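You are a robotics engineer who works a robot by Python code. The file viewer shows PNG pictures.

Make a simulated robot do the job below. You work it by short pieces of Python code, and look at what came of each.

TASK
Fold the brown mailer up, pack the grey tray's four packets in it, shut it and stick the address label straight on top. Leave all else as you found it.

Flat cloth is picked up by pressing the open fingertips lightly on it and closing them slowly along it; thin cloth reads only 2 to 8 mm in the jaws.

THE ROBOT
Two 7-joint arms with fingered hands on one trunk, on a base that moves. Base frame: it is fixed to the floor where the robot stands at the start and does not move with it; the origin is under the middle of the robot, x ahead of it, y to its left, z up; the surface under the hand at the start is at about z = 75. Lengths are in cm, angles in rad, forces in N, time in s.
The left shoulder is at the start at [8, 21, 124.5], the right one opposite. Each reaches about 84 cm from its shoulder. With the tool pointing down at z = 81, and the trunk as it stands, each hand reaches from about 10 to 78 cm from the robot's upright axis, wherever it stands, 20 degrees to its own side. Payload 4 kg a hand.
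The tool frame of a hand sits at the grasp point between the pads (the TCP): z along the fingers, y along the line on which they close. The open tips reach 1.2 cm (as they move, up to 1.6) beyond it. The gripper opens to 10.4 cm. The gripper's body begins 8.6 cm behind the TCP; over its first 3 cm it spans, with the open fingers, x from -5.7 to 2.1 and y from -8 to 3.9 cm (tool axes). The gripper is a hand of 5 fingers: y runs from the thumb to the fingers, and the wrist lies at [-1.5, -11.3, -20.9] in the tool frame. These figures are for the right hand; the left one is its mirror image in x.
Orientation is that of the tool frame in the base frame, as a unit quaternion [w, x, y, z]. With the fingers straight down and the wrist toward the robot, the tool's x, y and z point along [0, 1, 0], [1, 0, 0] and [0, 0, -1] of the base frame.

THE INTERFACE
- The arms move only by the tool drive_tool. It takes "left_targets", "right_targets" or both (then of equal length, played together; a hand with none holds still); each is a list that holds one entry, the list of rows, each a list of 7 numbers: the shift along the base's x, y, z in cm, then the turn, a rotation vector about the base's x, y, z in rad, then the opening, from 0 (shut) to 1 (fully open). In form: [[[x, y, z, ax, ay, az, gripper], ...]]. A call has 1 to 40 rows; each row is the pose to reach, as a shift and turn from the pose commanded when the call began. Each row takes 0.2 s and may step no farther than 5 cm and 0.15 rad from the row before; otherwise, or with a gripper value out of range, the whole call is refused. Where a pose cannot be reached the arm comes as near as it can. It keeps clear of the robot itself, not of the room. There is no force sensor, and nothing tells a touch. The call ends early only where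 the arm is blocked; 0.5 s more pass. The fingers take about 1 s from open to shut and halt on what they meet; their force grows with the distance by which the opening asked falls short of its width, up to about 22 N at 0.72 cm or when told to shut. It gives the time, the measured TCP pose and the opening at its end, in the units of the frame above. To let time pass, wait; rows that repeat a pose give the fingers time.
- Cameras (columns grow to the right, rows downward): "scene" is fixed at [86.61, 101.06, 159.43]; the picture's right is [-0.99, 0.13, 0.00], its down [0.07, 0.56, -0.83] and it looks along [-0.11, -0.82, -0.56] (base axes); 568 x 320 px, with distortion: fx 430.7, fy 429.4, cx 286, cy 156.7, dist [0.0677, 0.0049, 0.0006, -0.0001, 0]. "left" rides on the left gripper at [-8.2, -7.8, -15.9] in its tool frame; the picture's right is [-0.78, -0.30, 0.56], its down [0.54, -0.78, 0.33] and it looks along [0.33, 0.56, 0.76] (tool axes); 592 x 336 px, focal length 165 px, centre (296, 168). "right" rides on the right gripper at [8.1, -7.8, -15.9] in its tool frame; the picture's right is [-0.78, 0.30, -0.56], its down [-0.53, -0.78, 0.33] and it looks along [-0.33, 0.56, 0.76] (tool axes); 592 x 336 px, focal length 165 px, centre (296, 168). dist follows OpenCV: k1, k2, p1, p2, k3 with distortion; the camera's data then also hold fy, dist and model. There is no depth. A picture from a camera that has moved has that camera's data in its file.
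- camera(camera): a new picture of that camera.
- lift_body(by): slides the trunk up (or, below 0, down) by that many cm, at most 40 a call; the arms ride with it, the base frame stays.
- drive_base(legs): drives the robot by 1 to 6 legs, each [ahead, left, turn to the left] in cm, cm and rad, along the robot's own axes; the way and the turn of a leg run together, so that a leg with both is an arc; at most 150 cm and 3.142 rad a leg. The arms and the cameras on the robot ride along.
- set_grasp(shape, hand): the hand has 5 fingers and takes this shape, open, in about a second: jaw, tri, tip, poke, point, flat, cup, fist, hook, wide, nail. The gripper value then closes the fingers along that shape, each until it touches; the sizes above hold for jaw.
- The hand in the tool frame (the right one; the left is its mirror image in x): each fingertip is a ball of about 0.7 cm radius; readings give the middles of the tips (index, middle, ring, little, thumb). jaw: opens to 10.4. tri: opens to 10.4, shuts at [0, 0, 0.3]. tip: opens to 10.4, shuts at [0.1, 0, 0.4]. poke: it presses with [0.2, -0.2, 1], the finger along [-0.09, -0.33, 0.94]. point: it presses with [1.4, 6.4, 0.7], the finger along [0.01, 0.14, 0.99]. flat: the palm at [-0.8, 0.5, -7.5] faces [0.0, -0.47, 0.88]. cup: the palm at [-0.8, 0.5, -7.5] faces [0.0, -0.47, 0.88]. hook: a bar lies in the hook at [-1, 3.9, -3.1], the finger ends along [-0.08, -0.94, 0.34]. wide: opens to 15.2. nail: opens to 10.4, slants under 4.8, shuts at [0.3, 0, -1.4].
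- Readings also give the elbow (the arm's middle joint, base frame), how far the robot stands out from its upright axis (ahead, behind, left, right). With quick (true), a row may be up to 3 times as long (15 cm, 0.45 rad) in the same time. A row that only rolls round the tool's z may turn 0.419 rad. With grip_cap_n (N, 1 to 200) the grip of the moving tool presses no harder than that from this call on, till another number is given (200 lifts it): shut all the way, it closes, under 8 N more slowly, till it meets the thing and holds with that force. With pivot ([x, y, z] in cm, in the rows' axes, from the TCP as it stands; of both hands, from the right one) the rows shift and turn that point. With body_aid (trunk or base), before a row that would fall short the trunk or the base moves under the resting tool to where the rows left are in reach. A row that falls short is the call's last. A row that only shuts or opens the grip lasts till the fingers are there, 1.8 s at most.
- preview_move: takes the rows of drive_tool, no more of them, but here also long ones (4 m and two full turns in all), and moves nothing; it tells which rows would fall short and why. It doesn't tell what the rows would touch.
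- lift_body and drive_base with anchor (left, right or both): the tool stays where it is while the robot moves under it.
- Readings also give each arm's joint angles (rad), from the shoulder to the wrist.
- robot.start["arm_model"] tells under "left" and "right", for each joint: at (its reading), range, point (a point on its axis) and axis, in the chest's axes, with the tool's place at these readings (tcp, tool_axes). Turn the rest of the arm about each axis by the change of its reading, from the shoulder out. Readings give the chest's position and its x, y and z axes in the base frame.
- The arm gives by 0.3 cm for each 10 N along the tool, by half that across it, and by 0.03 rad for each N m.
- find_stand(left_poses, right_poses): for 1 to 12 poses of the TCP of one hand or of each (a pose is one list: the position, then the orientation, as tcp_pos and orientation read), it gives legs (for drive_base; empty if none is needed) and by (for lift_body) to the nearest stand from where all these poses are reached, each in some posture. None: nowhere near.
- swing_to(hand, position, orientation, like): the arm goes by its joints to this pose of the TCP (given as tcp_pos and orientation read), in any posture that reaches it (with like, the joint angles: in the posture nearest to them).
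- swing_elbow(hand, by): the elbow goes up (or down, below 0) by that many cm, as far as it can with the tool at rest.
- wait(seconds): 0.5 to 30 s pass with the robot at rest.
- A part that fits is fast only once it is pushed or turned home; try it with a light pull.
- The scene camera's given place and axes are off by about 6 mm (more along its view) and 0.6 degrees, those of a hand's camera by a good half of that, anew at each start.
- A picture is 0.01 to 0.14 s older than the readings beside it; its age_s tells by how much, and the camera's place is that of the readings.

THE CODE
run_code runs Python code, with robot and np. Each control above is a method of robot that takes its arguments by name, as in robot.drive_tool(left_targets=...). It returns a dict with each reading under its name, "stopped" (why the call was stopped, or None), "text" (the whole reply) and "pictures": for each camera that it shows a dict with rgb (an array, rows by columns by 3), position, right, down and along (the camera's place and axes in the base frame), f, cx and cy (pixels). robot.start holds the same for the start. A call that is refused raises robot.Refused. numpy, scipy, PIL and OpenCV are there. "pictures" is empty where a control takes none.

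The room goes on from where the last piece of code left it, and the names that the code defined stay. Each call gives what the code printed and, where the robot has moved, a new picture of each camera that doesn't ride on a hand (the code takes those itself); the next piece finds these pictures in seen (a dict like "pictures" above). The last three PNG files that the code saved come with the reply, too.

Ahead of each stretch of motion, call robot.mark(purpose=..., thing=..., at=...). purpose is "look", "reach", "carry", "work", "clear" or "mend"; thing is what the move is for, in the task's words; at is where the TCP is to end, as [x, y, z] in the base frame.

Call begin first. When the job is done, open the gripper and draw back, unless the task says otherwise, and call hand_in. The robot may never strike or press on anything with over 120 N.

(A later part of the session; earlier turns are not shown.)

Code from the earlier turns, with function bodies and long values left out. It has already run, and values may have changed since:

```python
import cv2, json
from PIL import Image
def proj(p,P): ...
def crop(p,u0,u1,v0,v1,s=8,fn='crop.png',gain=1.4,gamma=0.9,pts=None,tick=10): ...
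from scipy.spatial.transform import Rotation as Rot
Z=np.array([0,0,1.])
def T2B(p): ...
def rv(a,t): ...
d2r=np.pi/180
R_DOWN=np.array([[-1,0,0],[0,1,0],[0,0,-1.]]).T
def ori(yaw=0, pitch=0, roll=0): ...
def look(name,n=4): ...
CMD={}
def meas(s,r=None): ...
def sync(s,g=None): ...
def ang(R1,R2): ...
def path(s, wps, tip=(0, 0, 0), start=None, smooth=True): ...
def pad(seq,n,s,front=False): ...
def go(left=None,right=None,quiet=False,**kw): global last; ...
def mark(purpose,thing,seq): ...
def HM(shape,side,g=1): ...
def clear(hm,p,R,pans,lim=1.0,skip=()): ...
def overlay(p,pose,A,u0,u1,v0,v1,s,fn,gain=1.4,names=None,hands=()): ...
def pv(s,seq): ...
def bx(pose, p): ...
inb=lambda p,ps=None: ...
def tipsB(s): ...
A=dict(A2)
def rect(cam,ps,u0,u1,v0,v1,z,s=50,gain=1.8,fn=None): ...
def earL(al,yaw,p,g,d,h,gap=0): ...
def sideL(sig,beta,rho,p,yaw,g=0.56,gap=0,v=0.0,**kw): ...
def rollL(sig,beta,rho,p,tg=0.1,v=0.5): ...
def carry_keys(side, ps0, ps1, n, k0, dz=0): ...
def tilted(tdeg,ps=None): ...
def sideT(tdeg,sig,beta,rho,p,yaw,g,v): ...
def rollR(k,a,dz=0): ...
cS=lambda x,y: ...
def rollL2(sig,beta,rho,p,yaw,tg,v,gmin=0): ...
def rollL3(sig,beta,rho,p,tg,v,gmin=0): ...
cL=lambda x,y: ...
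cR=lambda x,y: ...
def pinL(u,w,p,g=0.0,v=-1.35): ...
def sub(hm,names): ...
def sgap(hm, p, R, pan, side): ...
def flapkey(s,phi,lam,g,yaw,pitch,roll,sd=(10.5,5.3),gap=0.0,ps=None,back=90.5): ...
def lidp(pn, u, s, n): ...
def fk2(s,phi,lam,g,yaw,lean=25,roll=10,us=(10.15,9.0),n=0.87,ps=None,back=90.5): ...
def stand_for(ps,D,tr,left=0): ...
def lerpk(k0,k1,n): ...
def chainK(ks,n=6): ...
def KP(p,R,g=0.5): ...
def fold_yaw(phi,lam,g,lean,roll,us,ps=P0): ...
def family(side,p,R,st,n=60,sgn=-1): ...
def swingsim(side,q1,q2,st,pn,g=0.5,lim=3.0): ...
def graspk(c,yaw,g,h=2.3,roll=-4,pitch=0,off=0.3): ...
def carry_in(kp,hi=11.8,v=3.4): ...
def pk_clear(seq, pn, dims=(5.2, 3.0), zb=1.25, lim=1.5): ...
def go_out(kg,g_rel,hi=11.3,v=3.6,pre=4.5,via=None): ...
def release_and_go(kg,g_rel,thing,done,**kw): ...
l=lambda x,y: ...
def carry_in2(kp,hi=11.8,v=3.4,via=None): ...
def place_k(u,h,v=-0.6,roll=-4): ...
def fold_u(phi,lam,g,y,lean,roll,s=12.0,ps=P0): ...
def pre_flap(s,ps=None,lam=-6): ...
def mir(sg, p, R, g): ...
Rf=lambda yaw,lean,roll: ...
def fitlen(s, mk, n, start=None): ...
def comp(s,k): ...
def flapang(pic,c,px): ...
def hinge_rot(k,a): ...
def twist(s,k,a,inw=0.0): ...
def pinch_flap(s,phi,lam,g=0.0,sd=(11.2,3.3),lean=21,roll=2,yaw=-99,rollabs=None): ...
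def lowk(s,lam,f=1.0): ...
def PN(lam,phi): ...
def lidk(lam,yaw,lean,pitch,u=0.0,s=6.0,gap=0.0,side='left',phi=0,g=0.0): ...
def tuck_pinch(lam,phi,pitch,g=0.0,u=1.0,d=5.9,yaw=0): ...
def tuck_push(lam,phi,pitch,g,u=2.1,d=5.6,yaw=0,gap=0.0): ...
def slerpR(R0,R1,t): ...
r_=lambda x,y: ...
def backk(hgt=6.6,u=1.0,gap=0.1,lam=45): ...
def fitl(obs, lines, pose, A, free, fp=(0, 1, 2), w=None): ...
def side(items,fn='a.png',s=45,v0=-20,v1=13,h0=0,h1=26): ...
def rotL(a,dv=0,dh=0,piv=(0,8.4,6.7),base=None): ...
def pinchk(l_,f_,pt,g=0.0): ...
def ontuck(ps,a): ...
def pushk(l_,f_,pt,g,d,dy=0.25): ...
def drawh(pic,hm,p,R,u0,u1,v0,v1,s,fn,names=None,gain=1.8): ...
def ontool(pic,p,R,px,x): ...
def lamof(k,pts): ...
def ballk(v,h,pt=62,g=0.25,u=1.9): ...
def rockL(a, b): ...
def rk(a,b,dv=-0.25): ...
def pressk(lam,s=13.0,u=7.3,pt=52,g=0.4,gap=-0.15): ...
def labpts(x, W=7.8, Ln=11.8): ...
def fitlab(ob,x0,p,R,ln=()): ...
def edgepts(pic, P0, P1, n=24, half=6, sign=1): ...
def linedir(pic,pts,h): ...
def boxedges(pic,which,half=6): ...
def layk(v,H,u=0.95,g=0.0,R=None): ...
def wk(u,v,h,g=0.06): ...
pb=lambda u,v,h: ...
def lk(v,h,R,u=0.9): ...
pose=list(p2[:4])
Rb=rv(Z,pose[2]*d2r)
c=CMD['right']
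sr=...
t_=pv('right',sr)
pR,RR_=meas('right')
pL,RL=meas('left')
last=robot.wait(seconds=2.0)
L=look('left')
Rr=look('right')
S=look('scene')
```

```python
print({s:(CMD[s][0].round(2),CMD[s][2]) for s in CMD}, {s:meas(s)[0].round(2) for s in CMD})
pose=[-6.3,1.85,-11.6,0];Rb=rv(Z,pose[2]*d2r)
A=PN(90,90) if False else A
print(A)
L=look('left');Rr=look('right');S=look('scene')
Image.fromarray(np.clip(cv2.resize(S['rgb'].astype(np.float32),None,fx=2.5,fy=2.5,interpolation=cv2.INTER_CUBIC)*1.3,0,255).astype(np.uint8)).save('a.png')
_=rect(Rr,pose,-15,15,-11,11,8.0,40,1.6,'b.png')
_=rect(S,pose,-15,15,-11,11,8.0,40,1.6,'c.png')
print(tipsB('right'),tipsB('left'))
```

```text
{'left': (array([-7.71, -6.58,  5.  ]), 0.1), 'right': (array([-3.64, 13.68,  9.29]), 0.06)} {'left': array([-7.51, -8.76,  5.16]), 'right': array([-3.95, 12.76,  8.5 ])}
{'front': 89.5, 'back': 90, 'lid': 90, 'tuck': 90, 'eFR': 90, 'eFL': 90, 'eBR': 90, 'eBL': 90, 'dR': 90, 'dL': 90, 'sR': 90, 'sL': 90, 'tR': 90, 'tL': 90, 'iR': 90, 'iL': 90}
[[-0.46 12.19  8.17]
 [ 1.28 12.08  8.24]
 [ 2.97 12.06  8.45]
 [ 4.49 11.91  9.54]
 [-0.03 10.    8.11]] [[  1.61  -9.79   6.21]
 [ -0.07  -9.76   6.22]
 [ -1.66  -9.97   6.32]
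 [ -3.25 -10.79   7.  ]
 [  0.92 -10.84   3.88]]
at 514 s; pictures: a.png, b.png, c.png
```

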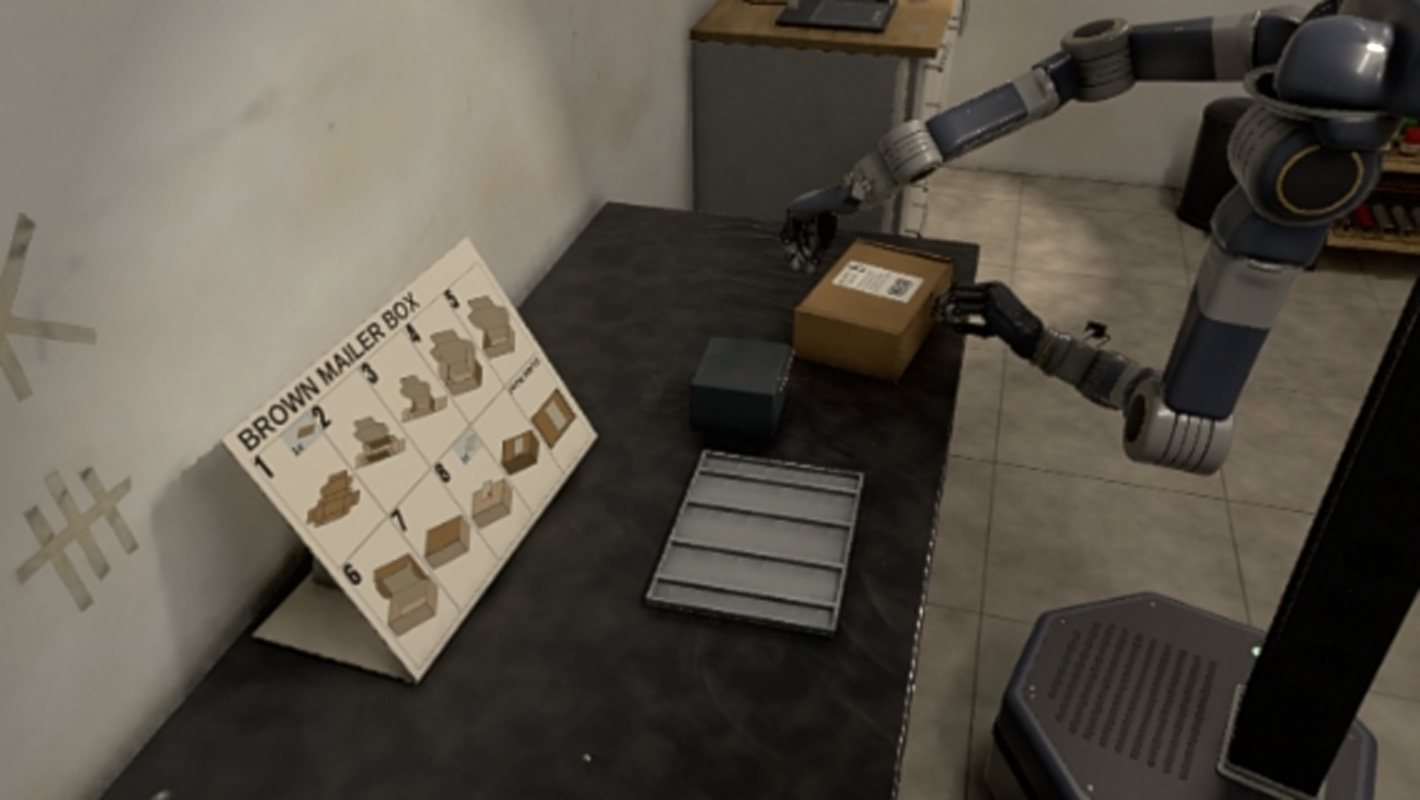

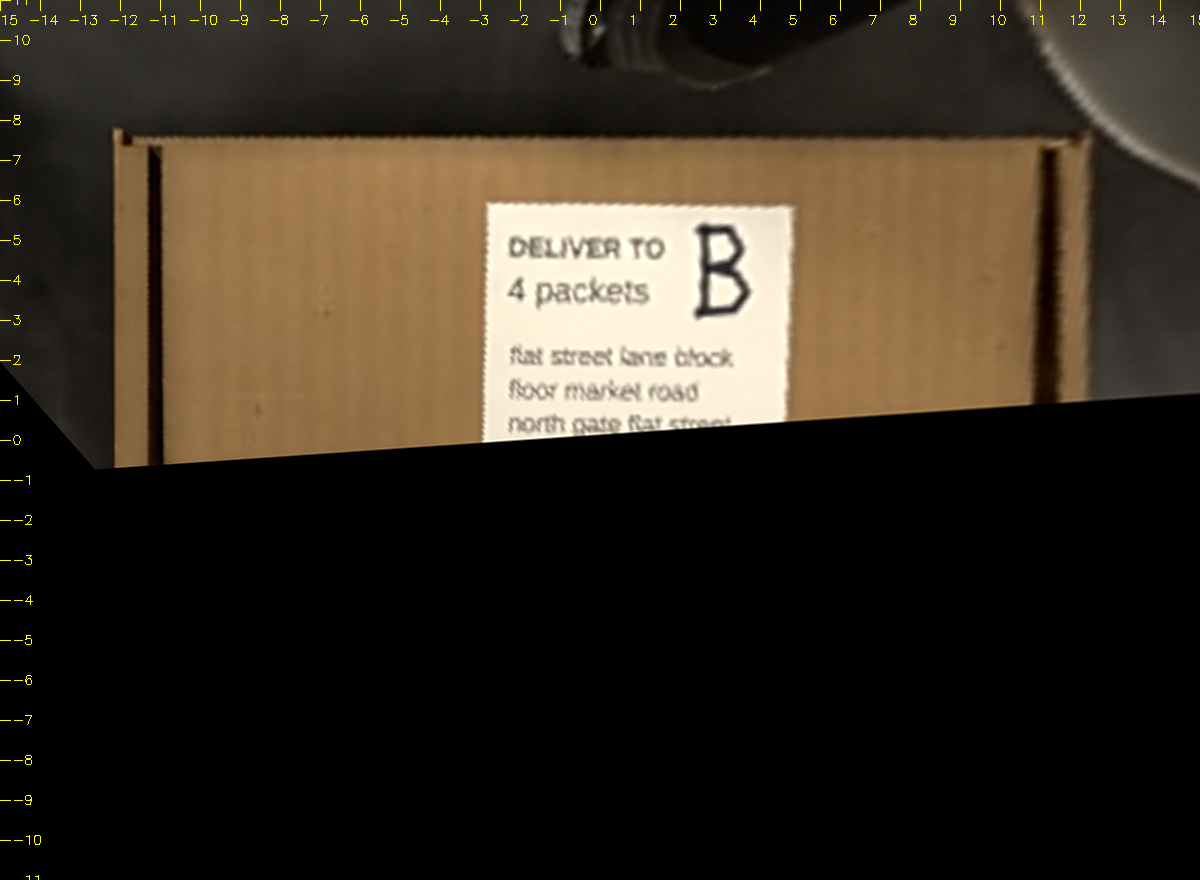

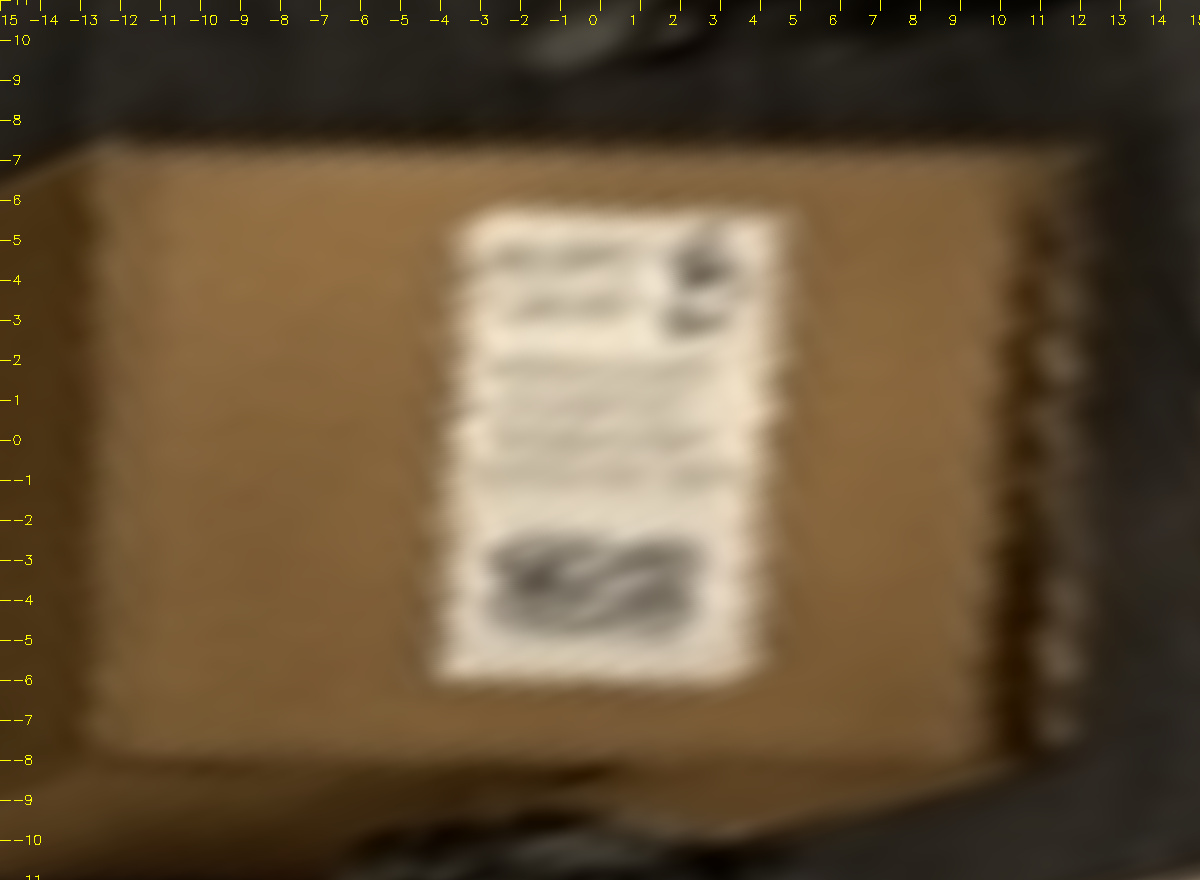

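```python
sync('left');sync('right');OFF={'right':np.zeros(3),'left':np.zeros(3)}
print(boxedges(Rr,['back','left','right']))
Rw=Rb@ori(0,4,4)
tt=np.array(last['right_fingertips']);print((tt@(Rb.T@Rw).T).round(2), 'angle now',ang(CMD['right'][1],Rw))
print('right box',inb(CMD['right'][0]).round(2),'left box',inb(CMD['left'][0]).round(2))
print(last['right_joints'] if 'right_joints' in last else [k for k in last if 'joint' in k])
print(np.round(Rot.from_matrix(Rb.T@CMD['left'][1]@R_DOWN.T).as_euler('xyz',degrees=True),1))
print({k:last[k] for k in last if 'elbow' in k})
```

```text
{'back': (array([-1.51,  7.55]), np.float64(-11.71), np.float64(0.006), 24), 'left': (array([-12.13,   3.27]), np.float64(-11.49), np.float64(0.004), 14), 'right': (array([12.11,  2.11]), np.float64(-11.49), np.float64(0.014), 5)}
[[-0.66  0.95 -0.38]
 [ 1.08  1.   -0.32]
 [ 2.77  1.14 -0.11]
 [ 4.3   1.18  0.98]
 [-0.04 -1.19 -0.33]] angle now 0.10230061138340325
right box [ 0.11 11.17  8.5 ] left box [  0.95 -10.64   5.16]
['left_joint angles', 'right_joint angles']
[67.  -0.  -4.6]
{'left_elbow': [25.32, 15.23, 90.45], 'right_elbow': [14.13, -39.95, 111.49]}
at 514 s; pictures: none, as the robot has not moved
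```

```python
pose=[-6.31,1.8,-11.55,0];Rb=rv(Z,pose[2]*d2r)
Rw=Rb@ori(0,4,7);print((tt@(Rb.T@Rw).T).round(2))
r0=inb(CMD['right'][0]);l0=inb(CMD['left'][0]);Rr0=CMD['right'][1];Rl0=CMD['left'][1]
sr=path('right',[(bx(pose,(r0[0],r0[1]+0.2,11.4)),Rr0,0.06,1.5),(bx(pose,(-0.3,9.0,12.4)),Rw,0.06,2.2),(bx(pose,(-1.15,4.4,11.6)),Rw,0.06,2.4),(bx(pose,(-1.2,3.8,10.3)),Rw,0.06,1.2),(bx(pose,(-1.2,3.8,9.6)),Rw,0.06,0.6),(bx(pose,(-1.2,3.8,9.0)),Rw,0.06,0.3)])
sl=path('left',[(bx(pose,(0.6,-13.5,6.2)),Rl0,0.1,1.5),(bx(pose,(-4,-17,11)),Rb@ori(-8,58,0),0.4,2.5),(bx(pose,(-11,-19.5,17)),Rb@ori(-15,42,0),1.0,2.5)])
n=max(len(sr),len(sl));print(len(sr),len(sl))
for k in sr:print(inb(k[0]).round(2),end=' ')
print();print(pv('right',sr));print(pv('left',sl))
pans=PN(90,90)
for k in sl[::2]+[sl[-1]]:print(clear(HM('jaw','left',k[2]),k[0],k[1],pans,2.0),end=' ')
```

```text
[[-0.68  0.95 -0.34]
 [ 1.06  1.   -0.37]
 [ 2.76  1.14 -0.26]
 [ 4.34  1.18  0.75]
 [-0.06 -1.19 -0.33]]
10 9
[ 0.12 11.39 10.13] [ 0.12 11.42 11.36] [-0.17  9.73 12.3 ] [-0.62  7.32 12.29] [-1.07  4.91 11.83] [-1.18  4.   11.01] [-1.2   3.8  10.07] [-1.2   3.8   9.56] [-1.2   3.8   9.21] [-1.2  3.8  9. ] 
every row is in reach
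left hand would fall short: row 7, 8, 9 (row 7: joint 3 at its end (1 is at the shoulder); short by 0.6 cm and 0.017 rad; another posture of the arm reaches the last pose; with body_aid the robot looks for a place from which the rows are in reach)
[] [] [] [] [] []
at 514 s; pictures: scene
```

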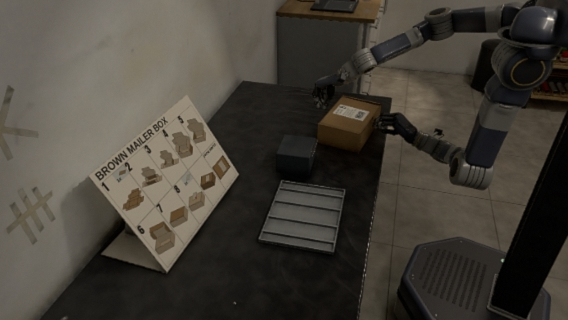

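```python
for e,o in [((-8,-18,14),(-8,66,0)),((-10,-18,14),(0,62,0)),((-10,-17,15),(-10,58,0)),((-12,-17,15),(0,66,0))]:
    sl=path('left',[(bx(pose,(0.6,-13.5,6.2)),Rl0,0.1,1.5),(bx(pose,((e[0]+0.6)/2+1,-16.5,10)),slerpR(Rl0,Rb@ori(*o),0.5),0.45,2.5),(bx(pose,e),Rb@ori(*o),1.0,2.5)])
    print(e,o,len(sl),pv('left',sl),[clear(HM('jaw','left',k[2]),k[0],k[1],pans,2.0) for k in sl])
```

```text
(-8, -18, 14) (-8, 66, 0) 8 left hand would fall short: row 8 (row 8: joint 3, 6 at its end (1 is at the shoulder); short by 1.8 cm and 0.017 rad; another posture of the arm reaches the last pose; with body_aid the robot looks for a place from which the rows are in reach) [[], [], [], [], [], [], [], []]
(-10, -18, 14) (0, 62, 0) 8 left hand would fall short: row 8 (row 8: joint 3, 6 at its end (1 is at the shoulder); short by 0.8 cm and 0.0 rad; another posture of the arm reaches the last pose; with body_aid the robot looks for a place from which the rows are in reach) [[], [], [], [], [], [], [], []]
(-10, -17, 15) (-10, 58, 0) 8 left hand would fall short: row 7, 8 (row 7: joint 3 at its end (1 is at the shoulder); short by 1.7 cm and 0.017 rad; another posture of the arm reaches the last pose; with body_aid the robot looks for a place from which the rows are in reach) [[], [], [], [], [], [], [], []]
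(-12, -17, 15) (0, 66, 0) 9 left hand would fall short: row 8, 9 (row 8: joint 3, 6 at its end (1 is at the shoulder); short by 0.8 cm and 0.0 rad; another posture of the arm reaches the last pose; with body_aid the robot looks for a place from which the rows are in reach) [[], [], [], [], [], [], [], [], []]
at 514 s; pictures: scene
```

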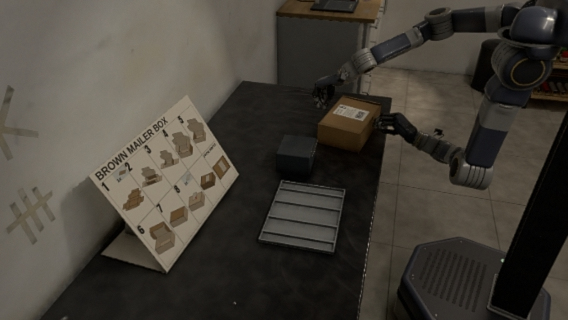

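```python
print(np.round(last['left_joint angles'],2),[j['range'] for j in robot.start['arm_model']['left']['joints']] if 'joints' in robot.start['arm_model']['left'] else '')
for e,o in [((-10,-17,12),(8,62,0)),((-12,-17,13),(15,60,0)),((-8,-17,12),(10,55,0)),((-14,-16,13),(20,55,0)),((-14,-16,13),(10,50,0)),((-6,-17,11),(0,62,0))]:
    sl=path('left',[(bx(pose,(0.6,-13.5,6.2)),Rl0,0.1,1.5),(bx(pose,((e[0]+0.6)/2+1,-16.0,9)),slerpR(Rl0,Rb@ori(*o),0.5),0.45,2.5),(bx(pose,e),Rb@ori(*o),1.0,2.5)])
    print(e,o,len(sl),pv('left',sl)[:120],[c for k in sl for c in clear(HM('jaw','left',k[2]),k[0],k[1],pans,2.5)])
```

```text
[ 0.38  0.13 -1.6   1.08 -1.85 -1.32  2.17] 
(-10, -17, 12) (8, 62, 0) 8 every row is in reach []
(-12, -17, 13) (15, 60, 0) 9 every row is in reach []
(-8, -17, 12) (10, 55, 0) 7 every row is in reach []
(-14, -16, 13) (20, 55, 0) 9 every row is in reach []
(-14, -16, 13) (10, 50, 0) 9 every row is in reach []
(-6, -17, 11) (0, 62, 0) 6 every row is in reach []
at 514 s; pictures: scene
```

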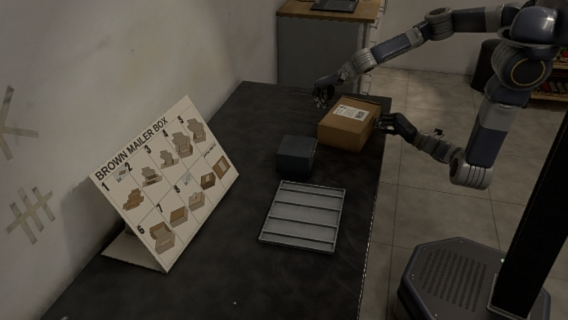

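```python
ok=None
for e,o in [((-15,-19.5,14),(22,52,0)),((-15,-18.5,13.5),(22,52,0)),((-14,-17,13),(20,55,0)),((-14,-16,13),(20,55,0))]:
    sl=path('left',[(bx(pose,(0.6,-13.5,6.2)),Rl0,0.1,1.5),(bx(pose,((e[0]+0.6)/2+1,-17.0,9)),slerpR(Rl0,Rb@ori(*o),0.5),0.45,2.5),(bx(pose,e),Rb@ori(*o),1.0,2.5)])
    t=pv('left',sl);print(e,o,len(sl),t[:80])
    if t.startswith('every'):ok=sl;break
if ok:
    n=max(len(sr),len(ok))
    mark('work','press the address label on',sr)
    r=go(left=pad(ok,n,'left'),right=pad(sr,n,'right'))
    print(tipsB('right'),inb(meas('right')[0]).round(2))
    Rr=look('right');L=look('left');S=look('scene')
    _=rect(Rr,pose,-15,15,-11,11,8.0,40,1.6,'b.png')
    Image.fromarray(np.clip(cv2.resize(L['rgb'].astype(np.float32),None,fx=2.4,fy=2.4,interpolation=cv2.INTER_CUBIC)*1.6,0,255).astype(np.uint8)).save('a.png')
    Image.fromarray(np.clip(cv2.resize(Rr['rgb'].astype(np.float32),None,fx=2.4,fy=2.4,interpolation=cv2.INTER_CUBIC)*1.6,0,255).astype(np.uint8)).save('c.png')
```

```text
(-15, -19.5, 14) (22, 52, 0) 10 left hand would fall short: row 10 (row 10: joint 3, 6 at its end (1 is at the s
(-15, -18.5, 13.5) (22, 52, 0) 10 every row is in reach
stopped: None t 516.8
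left [-24.75 -13.32  13.59] y [-0.11  0.61  0.79] z [-0.14  0.78 -0.62] w 10.06 q [ 0.98  0.46 -2.53  1.85 -1.24 -2.01  1.7 ] elb [-51. -28.  19.]
right [-6.75  5.69  9.34] y [0.21 0.97 0.07] z [-0.11  0.1  -0.99] w 0.56 q [ 0.28  1.26 -1.75  1.3   0.62 -0.93  1.37] elb [ 17. -26.  36.]
left err [-0.04  0.    0.09] 0.002 tips [[-0.63, 5.58, 0.28], [1.12, 5.9, 0.47], [2.65, 5.7, 0.06], [4.32, 5.3, -1.8], [0.04, -5.89, 0.29]]
right err [-0.02 -0.07  0.34] 0.005 tips [[0.63, 0.92, 0.49], [-1.1, 0.98, 0.31], [-2.77, 1.14, 0.0], [-4.22, 1.27, -1.19], [0.02, -1.21, 0.25]]
[[-1.89  4.68  9.  ]
 [-0.15  4.72  8.97]
 [ 1.55  4.86  9.08]
 [ 3.14  4.9  10.08]
 [-1.27  2.54  9.01]] [-1.21  3.72  9.34]
at 517 s; pictures: scene, b.png, a.png, c.png
```

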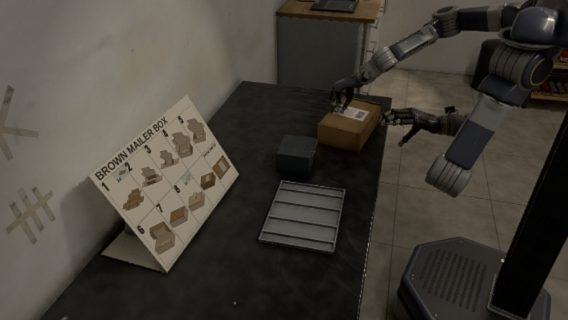

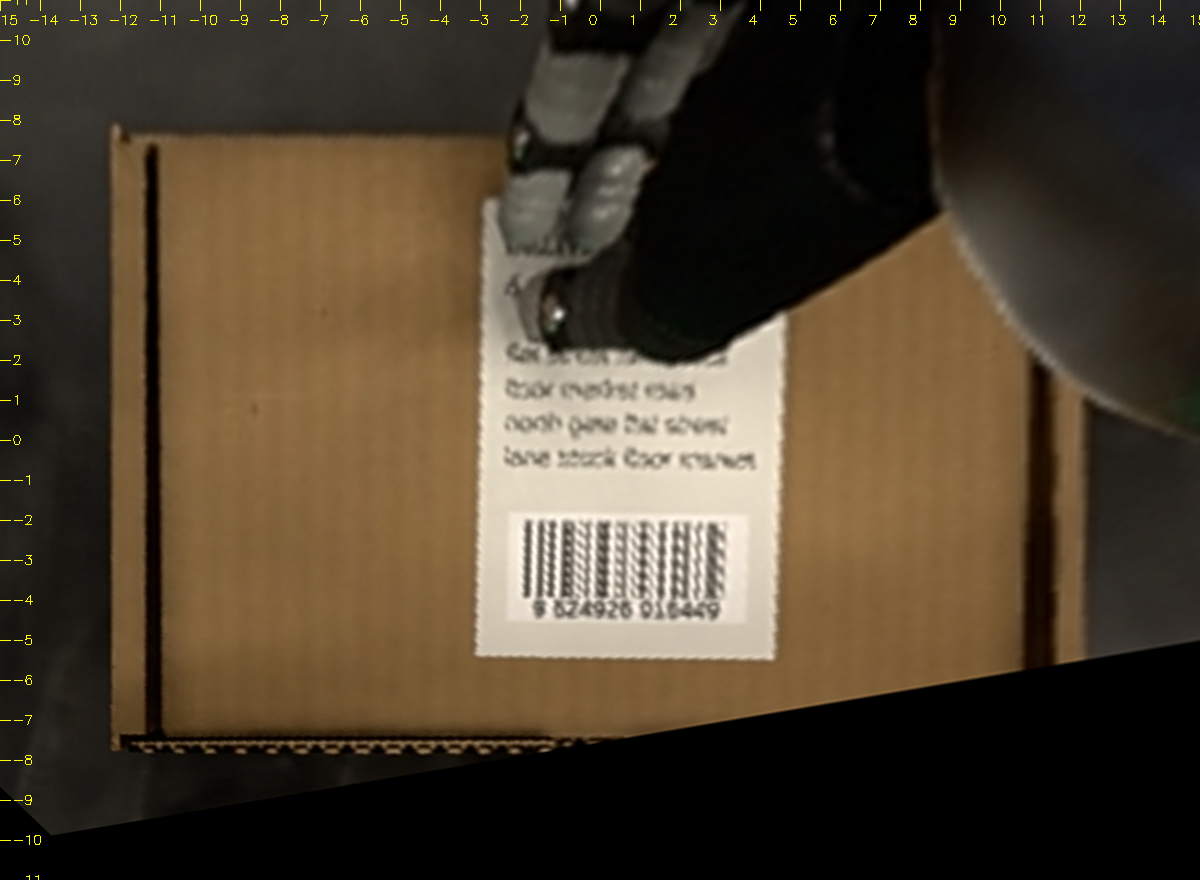

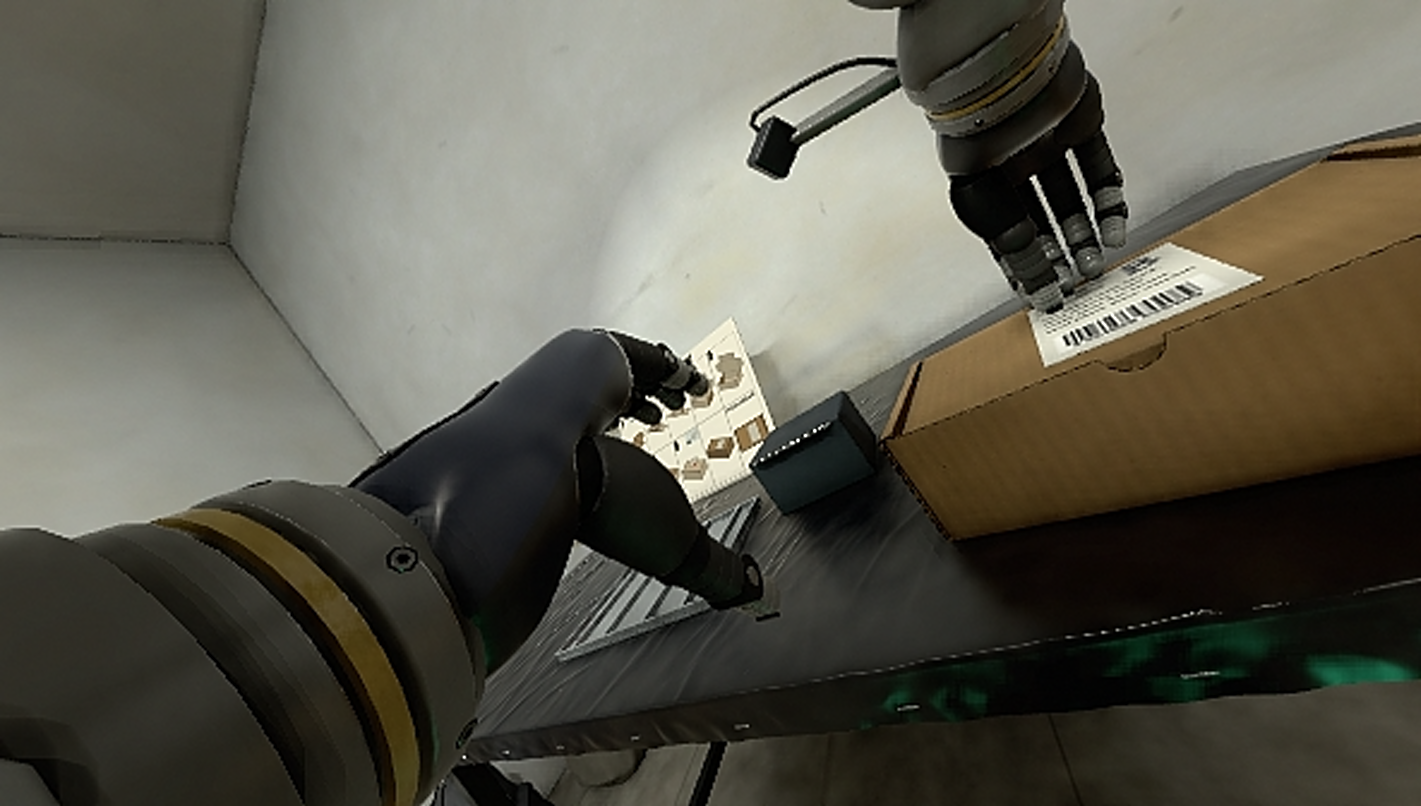

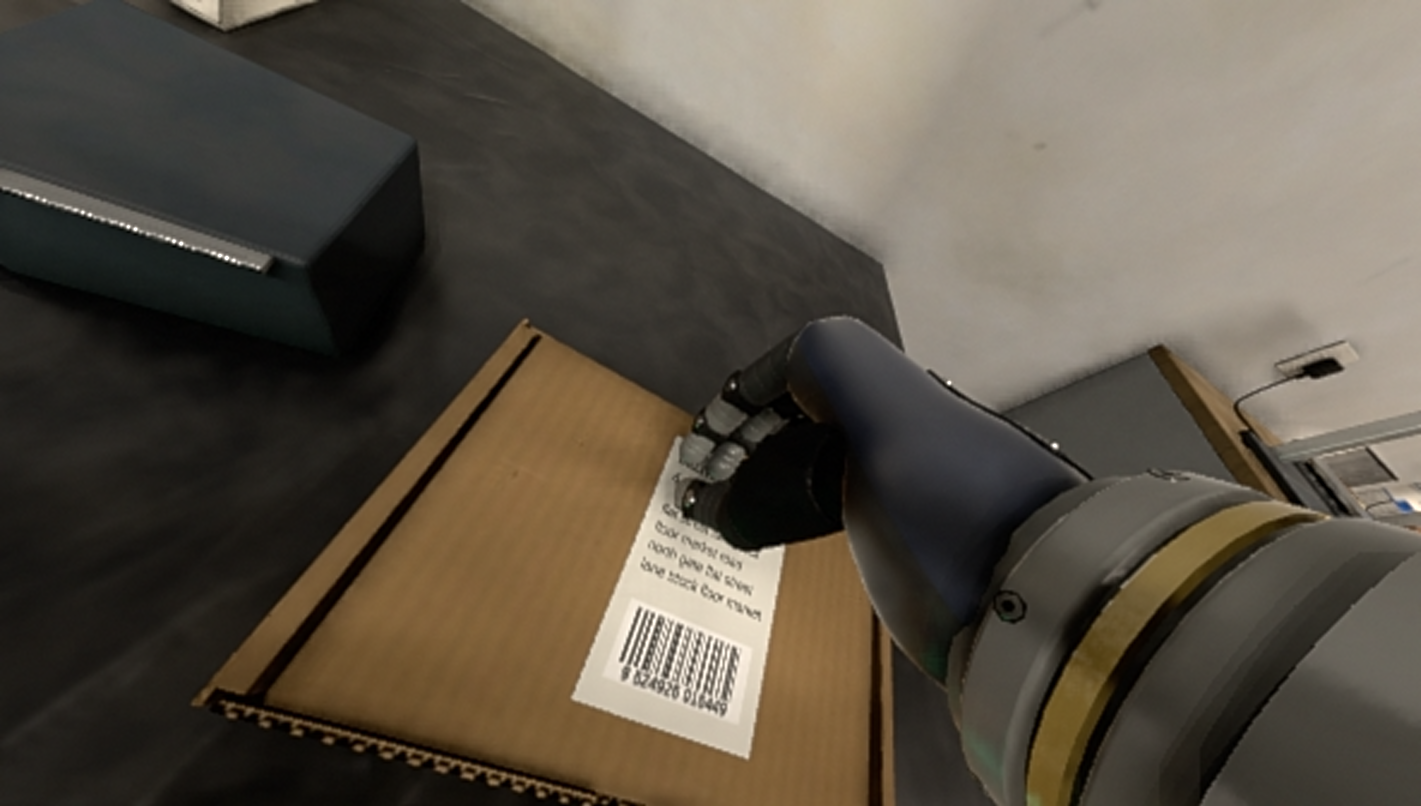

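```python
print((np.array(last['right_fingertips'])-tt).round(2));print(tt)
print(boxedges(Rr,['back','left','right','front']))
L=look('left',8);Rr=look('right',8)
def zoom(pic,P,hw=28,s=16,gain=1.8,fn='a.png'):
    q=proj(pic,T2B(np.array([P])))[0] if np.ndim(proj(pic,T2B(np.array([P]))))>1 else proj(pic,T2B(np.array([P])))
    x0,y0=int(q[0]-hw*1.4),int(q[1]-hw)
    im=pic['rgb'][max(y0,0):y0+2*hw,max(x0,0):x0+int(2.8*hw)].astype(np.float32)
    Image.fromarray(np.clip(cv2.resize(im,None,fx=s,fy=s,interpolation=cv2.INTER_CUBIC)*gain,0,255).astype(np.uint8)).save(fn)
zoom(L,bx(pose,(0,3,8.5)),26,16,1.7,'a.png');zoom(Rr,bx(pose,(-1,3.7,8.5)),26,16,1.7,'b.png')
```

```text
[[0. 0. 0.]
 [0. 0. 0.]
 [0. 0. 0.]
 [0. 0. 0.]
 [0. 0. 0.]]
[[ 0.63  0.92  0.49]
 [-1.1   0.98  0.31]
 [-2.77  1.14  0.  ]
 [-4.22  1.27 -1.19]
 [ 0.02 -1.21  0.25]]
{'back': (array([-1.49,  7.55]), np.float64(-10.41), np.float64(0.441), 24), 'left': (array([-12.21,   0.49]), np.float64(-11.55), np.float64(0.006), 24), 'right': (array([12. , -1.8]), np.float64(-9.77), np.float64(0.115), 20), 'front': (array([-6.96, -7.62]), np.float64(-11.69), np.float64(0.013), 8)}
at 517 s; pictures: a.png, b.png
```

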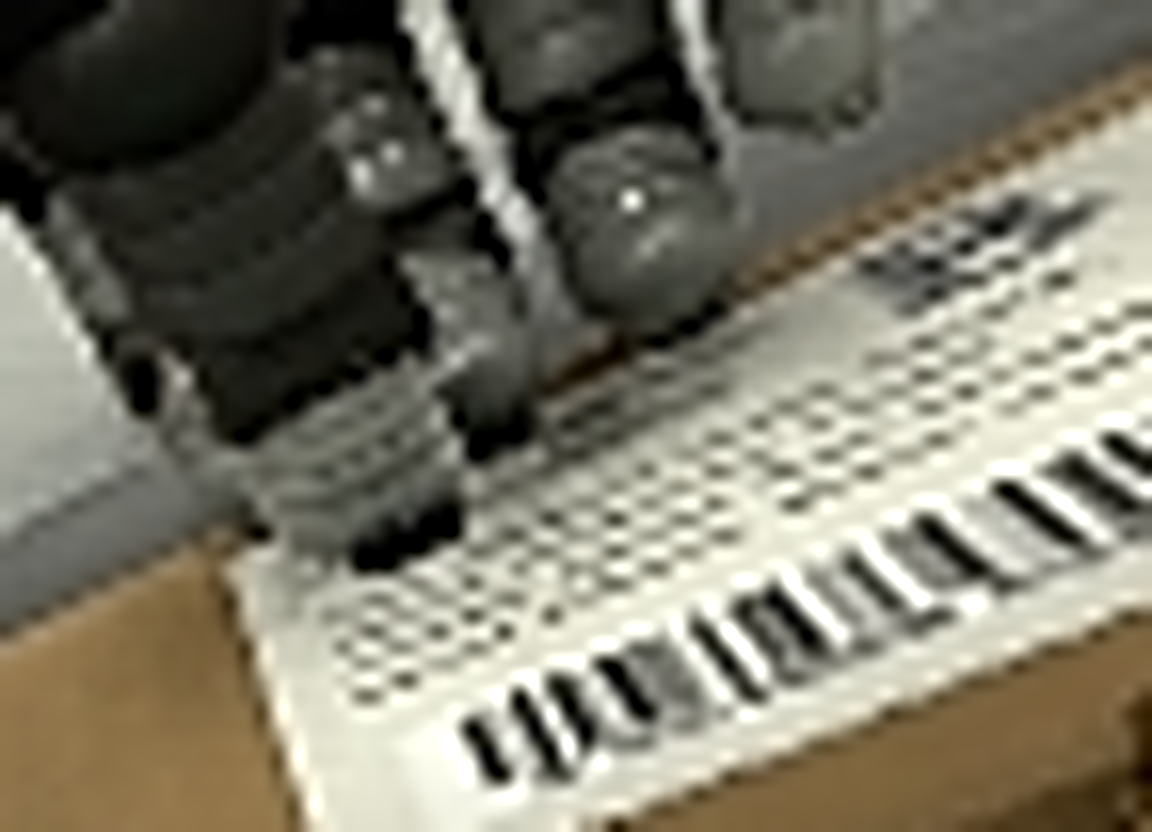

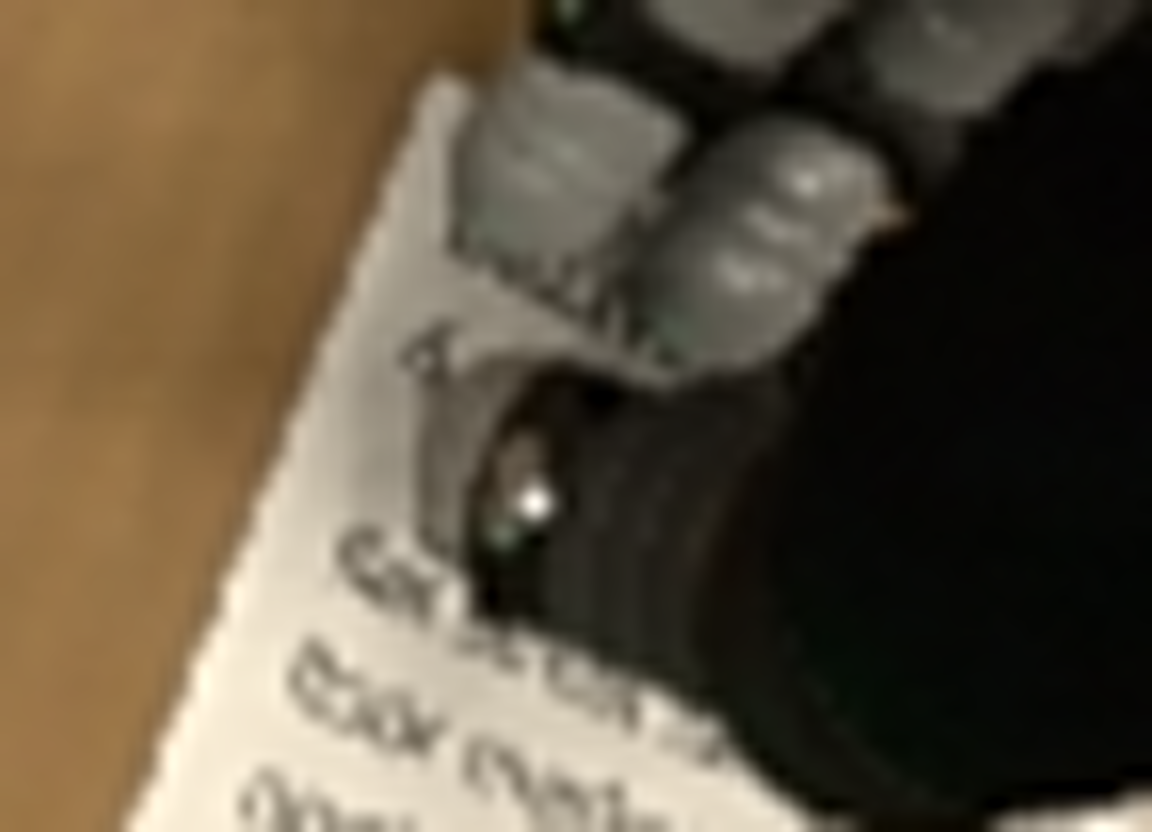

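```python
OFF['right']=meas('right')[0]-CMD['right'][0]
sr=[wk(-1.2,3.75,9.05),wk(-1.2,3.75,8.85)]
mark('work','press the address label on',sr)
r=go(right=sr)
print((np.array(last['right_fingertips'])-tt).round(2),inb(meas('right')[0]).round(2))
L=look('left',6);Rr=look('right',6)
print(boxedges(Rr,['left','front']))
zoom(L,bx(pose,(0,3,8.5)),26,16,1.7,'a.png');_=rect(Rr,pose,-15,15,-11,11,8.0,40,1.6,'b.png')
```

```text
stopped: None t 517.7
left [-24.77 -13.32  13.54] y [-0.11  0.61  0.79] z [-0.14  0.78 -0.62] w 9.5 q [ 0.98  0.46 -2.53  1.85 -1.24 -2.01  1.7 ] elb [-51. -28.  19.]
right [-6.74  6.03  9.17] y [0.21 0.97 0.08] z [-0.1   0.1  -0.99] w 0.83 q [ 0.28  1.25 -1.75  1.29  0.61 -0.92  1.37] elb [ 17. -27.  36.]
left err [-0.06  0.    0.04] 0.002 tips [[-0.58, 5.76, 0.23], [1.12, 5.9, 0.47], [2.65, 5.94, 0.16], [4.24, 5.4, -1.69], [0.04, -6.05, 0.05]]
right err [-0.03  0.24  0.66] 0.012 tips [[0.62, 0.57, 0.35], [-1.12, 0.87, 0.22], [-2.75, 0.96, -0.02], [-4.22, 1.27, -1.19], [0.06, -0.45, 0.1]]
[[-0.01 -0.35 -0.14]
 [-0.02 -0.11 -0.09]
 [ 0.02 -0.18 -0.02]
 [ 0.    0.    0.  ]
 [ 0.04  0.76 -0.15]] [-1.27  4.06  9.17]
{'left': (array([-12.22,   0.49]), np.float64(-11.55), np.float64(0.006), 24), 'front': (array([-8.34, -7.62]), np.float64(-12.81), np.float64(0.082), 5)}
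at 518 s; pictures: scene, a.png, b.png
```

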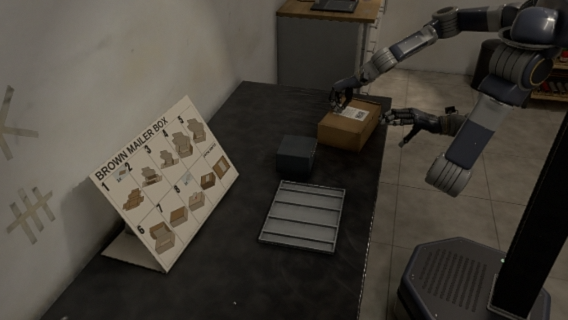

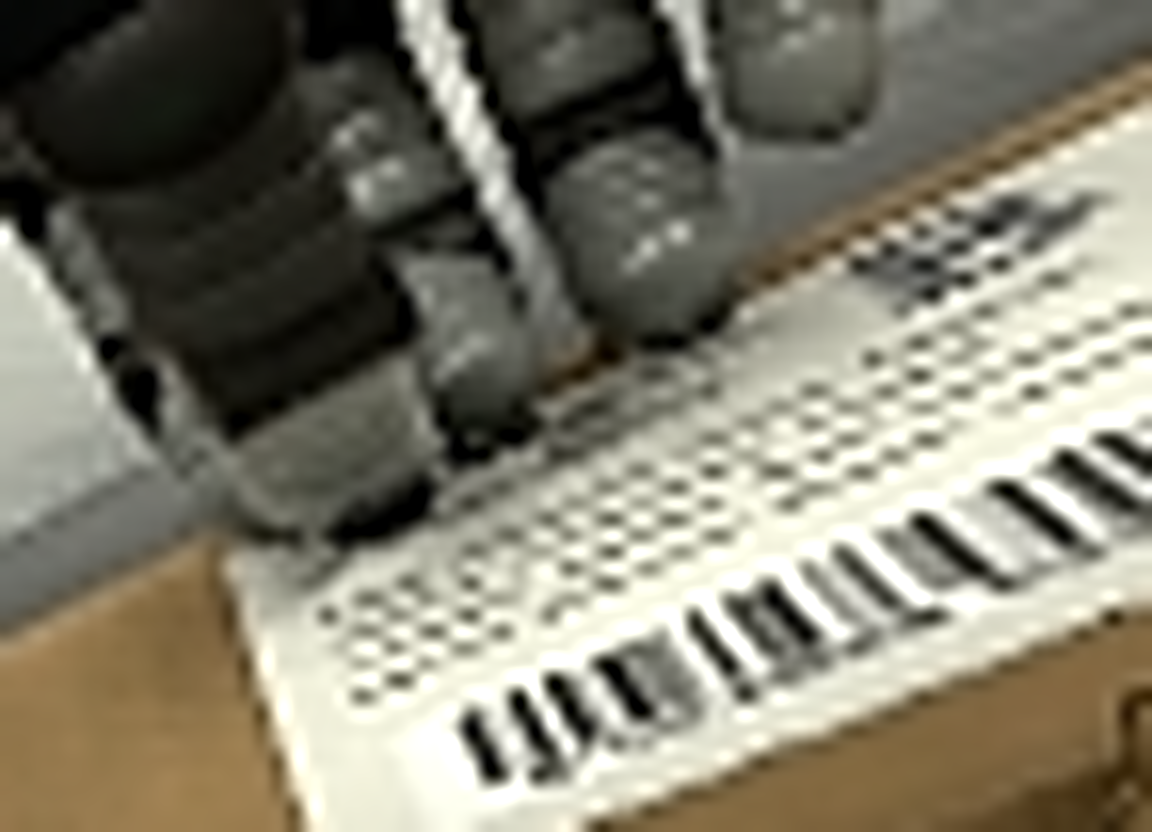

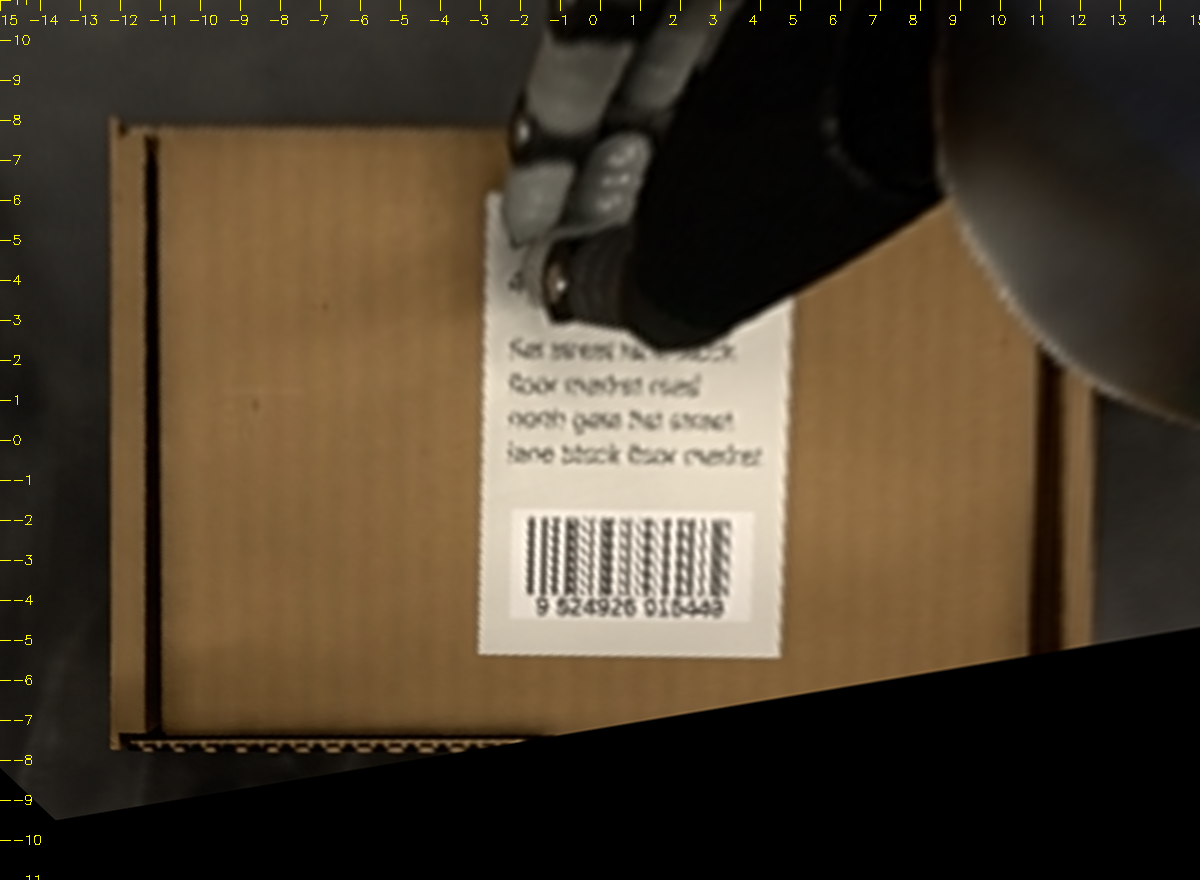

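```python
def dab(a,b,hb,dwell=True):
    a=np.array(a,float);b=np.array(b,float);d=np.linalg.norm(b-a)
    s=[wk(*a,9.7),wk(*(a+0.04*(b-a)),10.8)]
    fr=[0.5] if d<3 else [0.33,0.67]
    s+=[wk(*(a+f*(b-a)),11.4) for f in fr]
    s+=[wk(*(a+0.96*(b-a)),10.8),wk(*b,hb+1.0),wk(*b,hb+0.35),wk(*b,hb)]
    if dwell:s+=[wk(*b,hb-0.03)]
    return s
sr=dab((-1.25,3.8),(1.2,3.7),8.85)+dab((1.2,3.7),(-0.15,-0.7),8.78,False)
print(len(sr),pv('right',sr))
mark('work','press the address label on',sr)
r=go(right=sr)
print((np.array(last['right_fingertips'])-tt).round(2),inb(meas('right')[0]).round(2))
L=look('left',6);Rr=look('right',6)
print(boxedges(Rr,['back','left','front']))
zoom(L,bx(pose,(0,-3,7.5)),60,7,1.7,'a.png');_=rect(Rr,pose,-15,15,-11,11,8.0,40,1.6,'b.png')
```

```text
16 every row is in reach
stopped: None t 524.0
left [-24.66 -13.39  13.68] y [-0.11  0.6   0.79] z [-0.14  0.78 -0.61] w 9.5 q [ 0.98  0.46 -2.53  1.85 -1.24 -2.01  1.7 ] elb [-51. -28.  19.]
right [-6.63  1.38  9.14] y [0.21 0.97 0.08] z [-0.1   0.1  -0.99] w 0.71 q [ 0.39  1.24 -1.8   1.49  0.52 -1.    1.46] elb [ 19. -29.  35.]
left err [ 0.05 -0.07  0.18] 0.007 tips [[-0.58, 5.76, 0.23], [1.12, 5.9, 0.47], [2.65, 5.94, 0.16], [4.32, 5.6, -1.84], [0.04, -6.05, 0.05]]
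right err [-0.06  0.17  0.7 ] 0.008 tips [[0.57, 1.05, 0.41], [-1.08, 1.0, 0.27], [-2.8, 1.01, -0.01], [-4.22, 1.27, -1.19], [0.01, -1.13, 0.31]]
[[-0.06  0.13 -0.08]
 [ 0.02  0.02 -0.04]
 [-0.03 -0.13 -0.01]
 [ 0.    0.    0.  ]
 [-0.01  0.08  0.06]] [-0.23 -0.47  9.14]
{'back': (array([-2.25,  7.74]), np.float64(-9.19), np.float64(0.294), 24), 'left': (array([-12.19,   0.2 ]), np.float64(-11.58), np.float64(0.007), 24), 'front': (array([-0.03, -7.91]), np.float64(-12.33), np.float64(0.227), 24)}
at 524 s; pictures: scene, a.png, b.png
```

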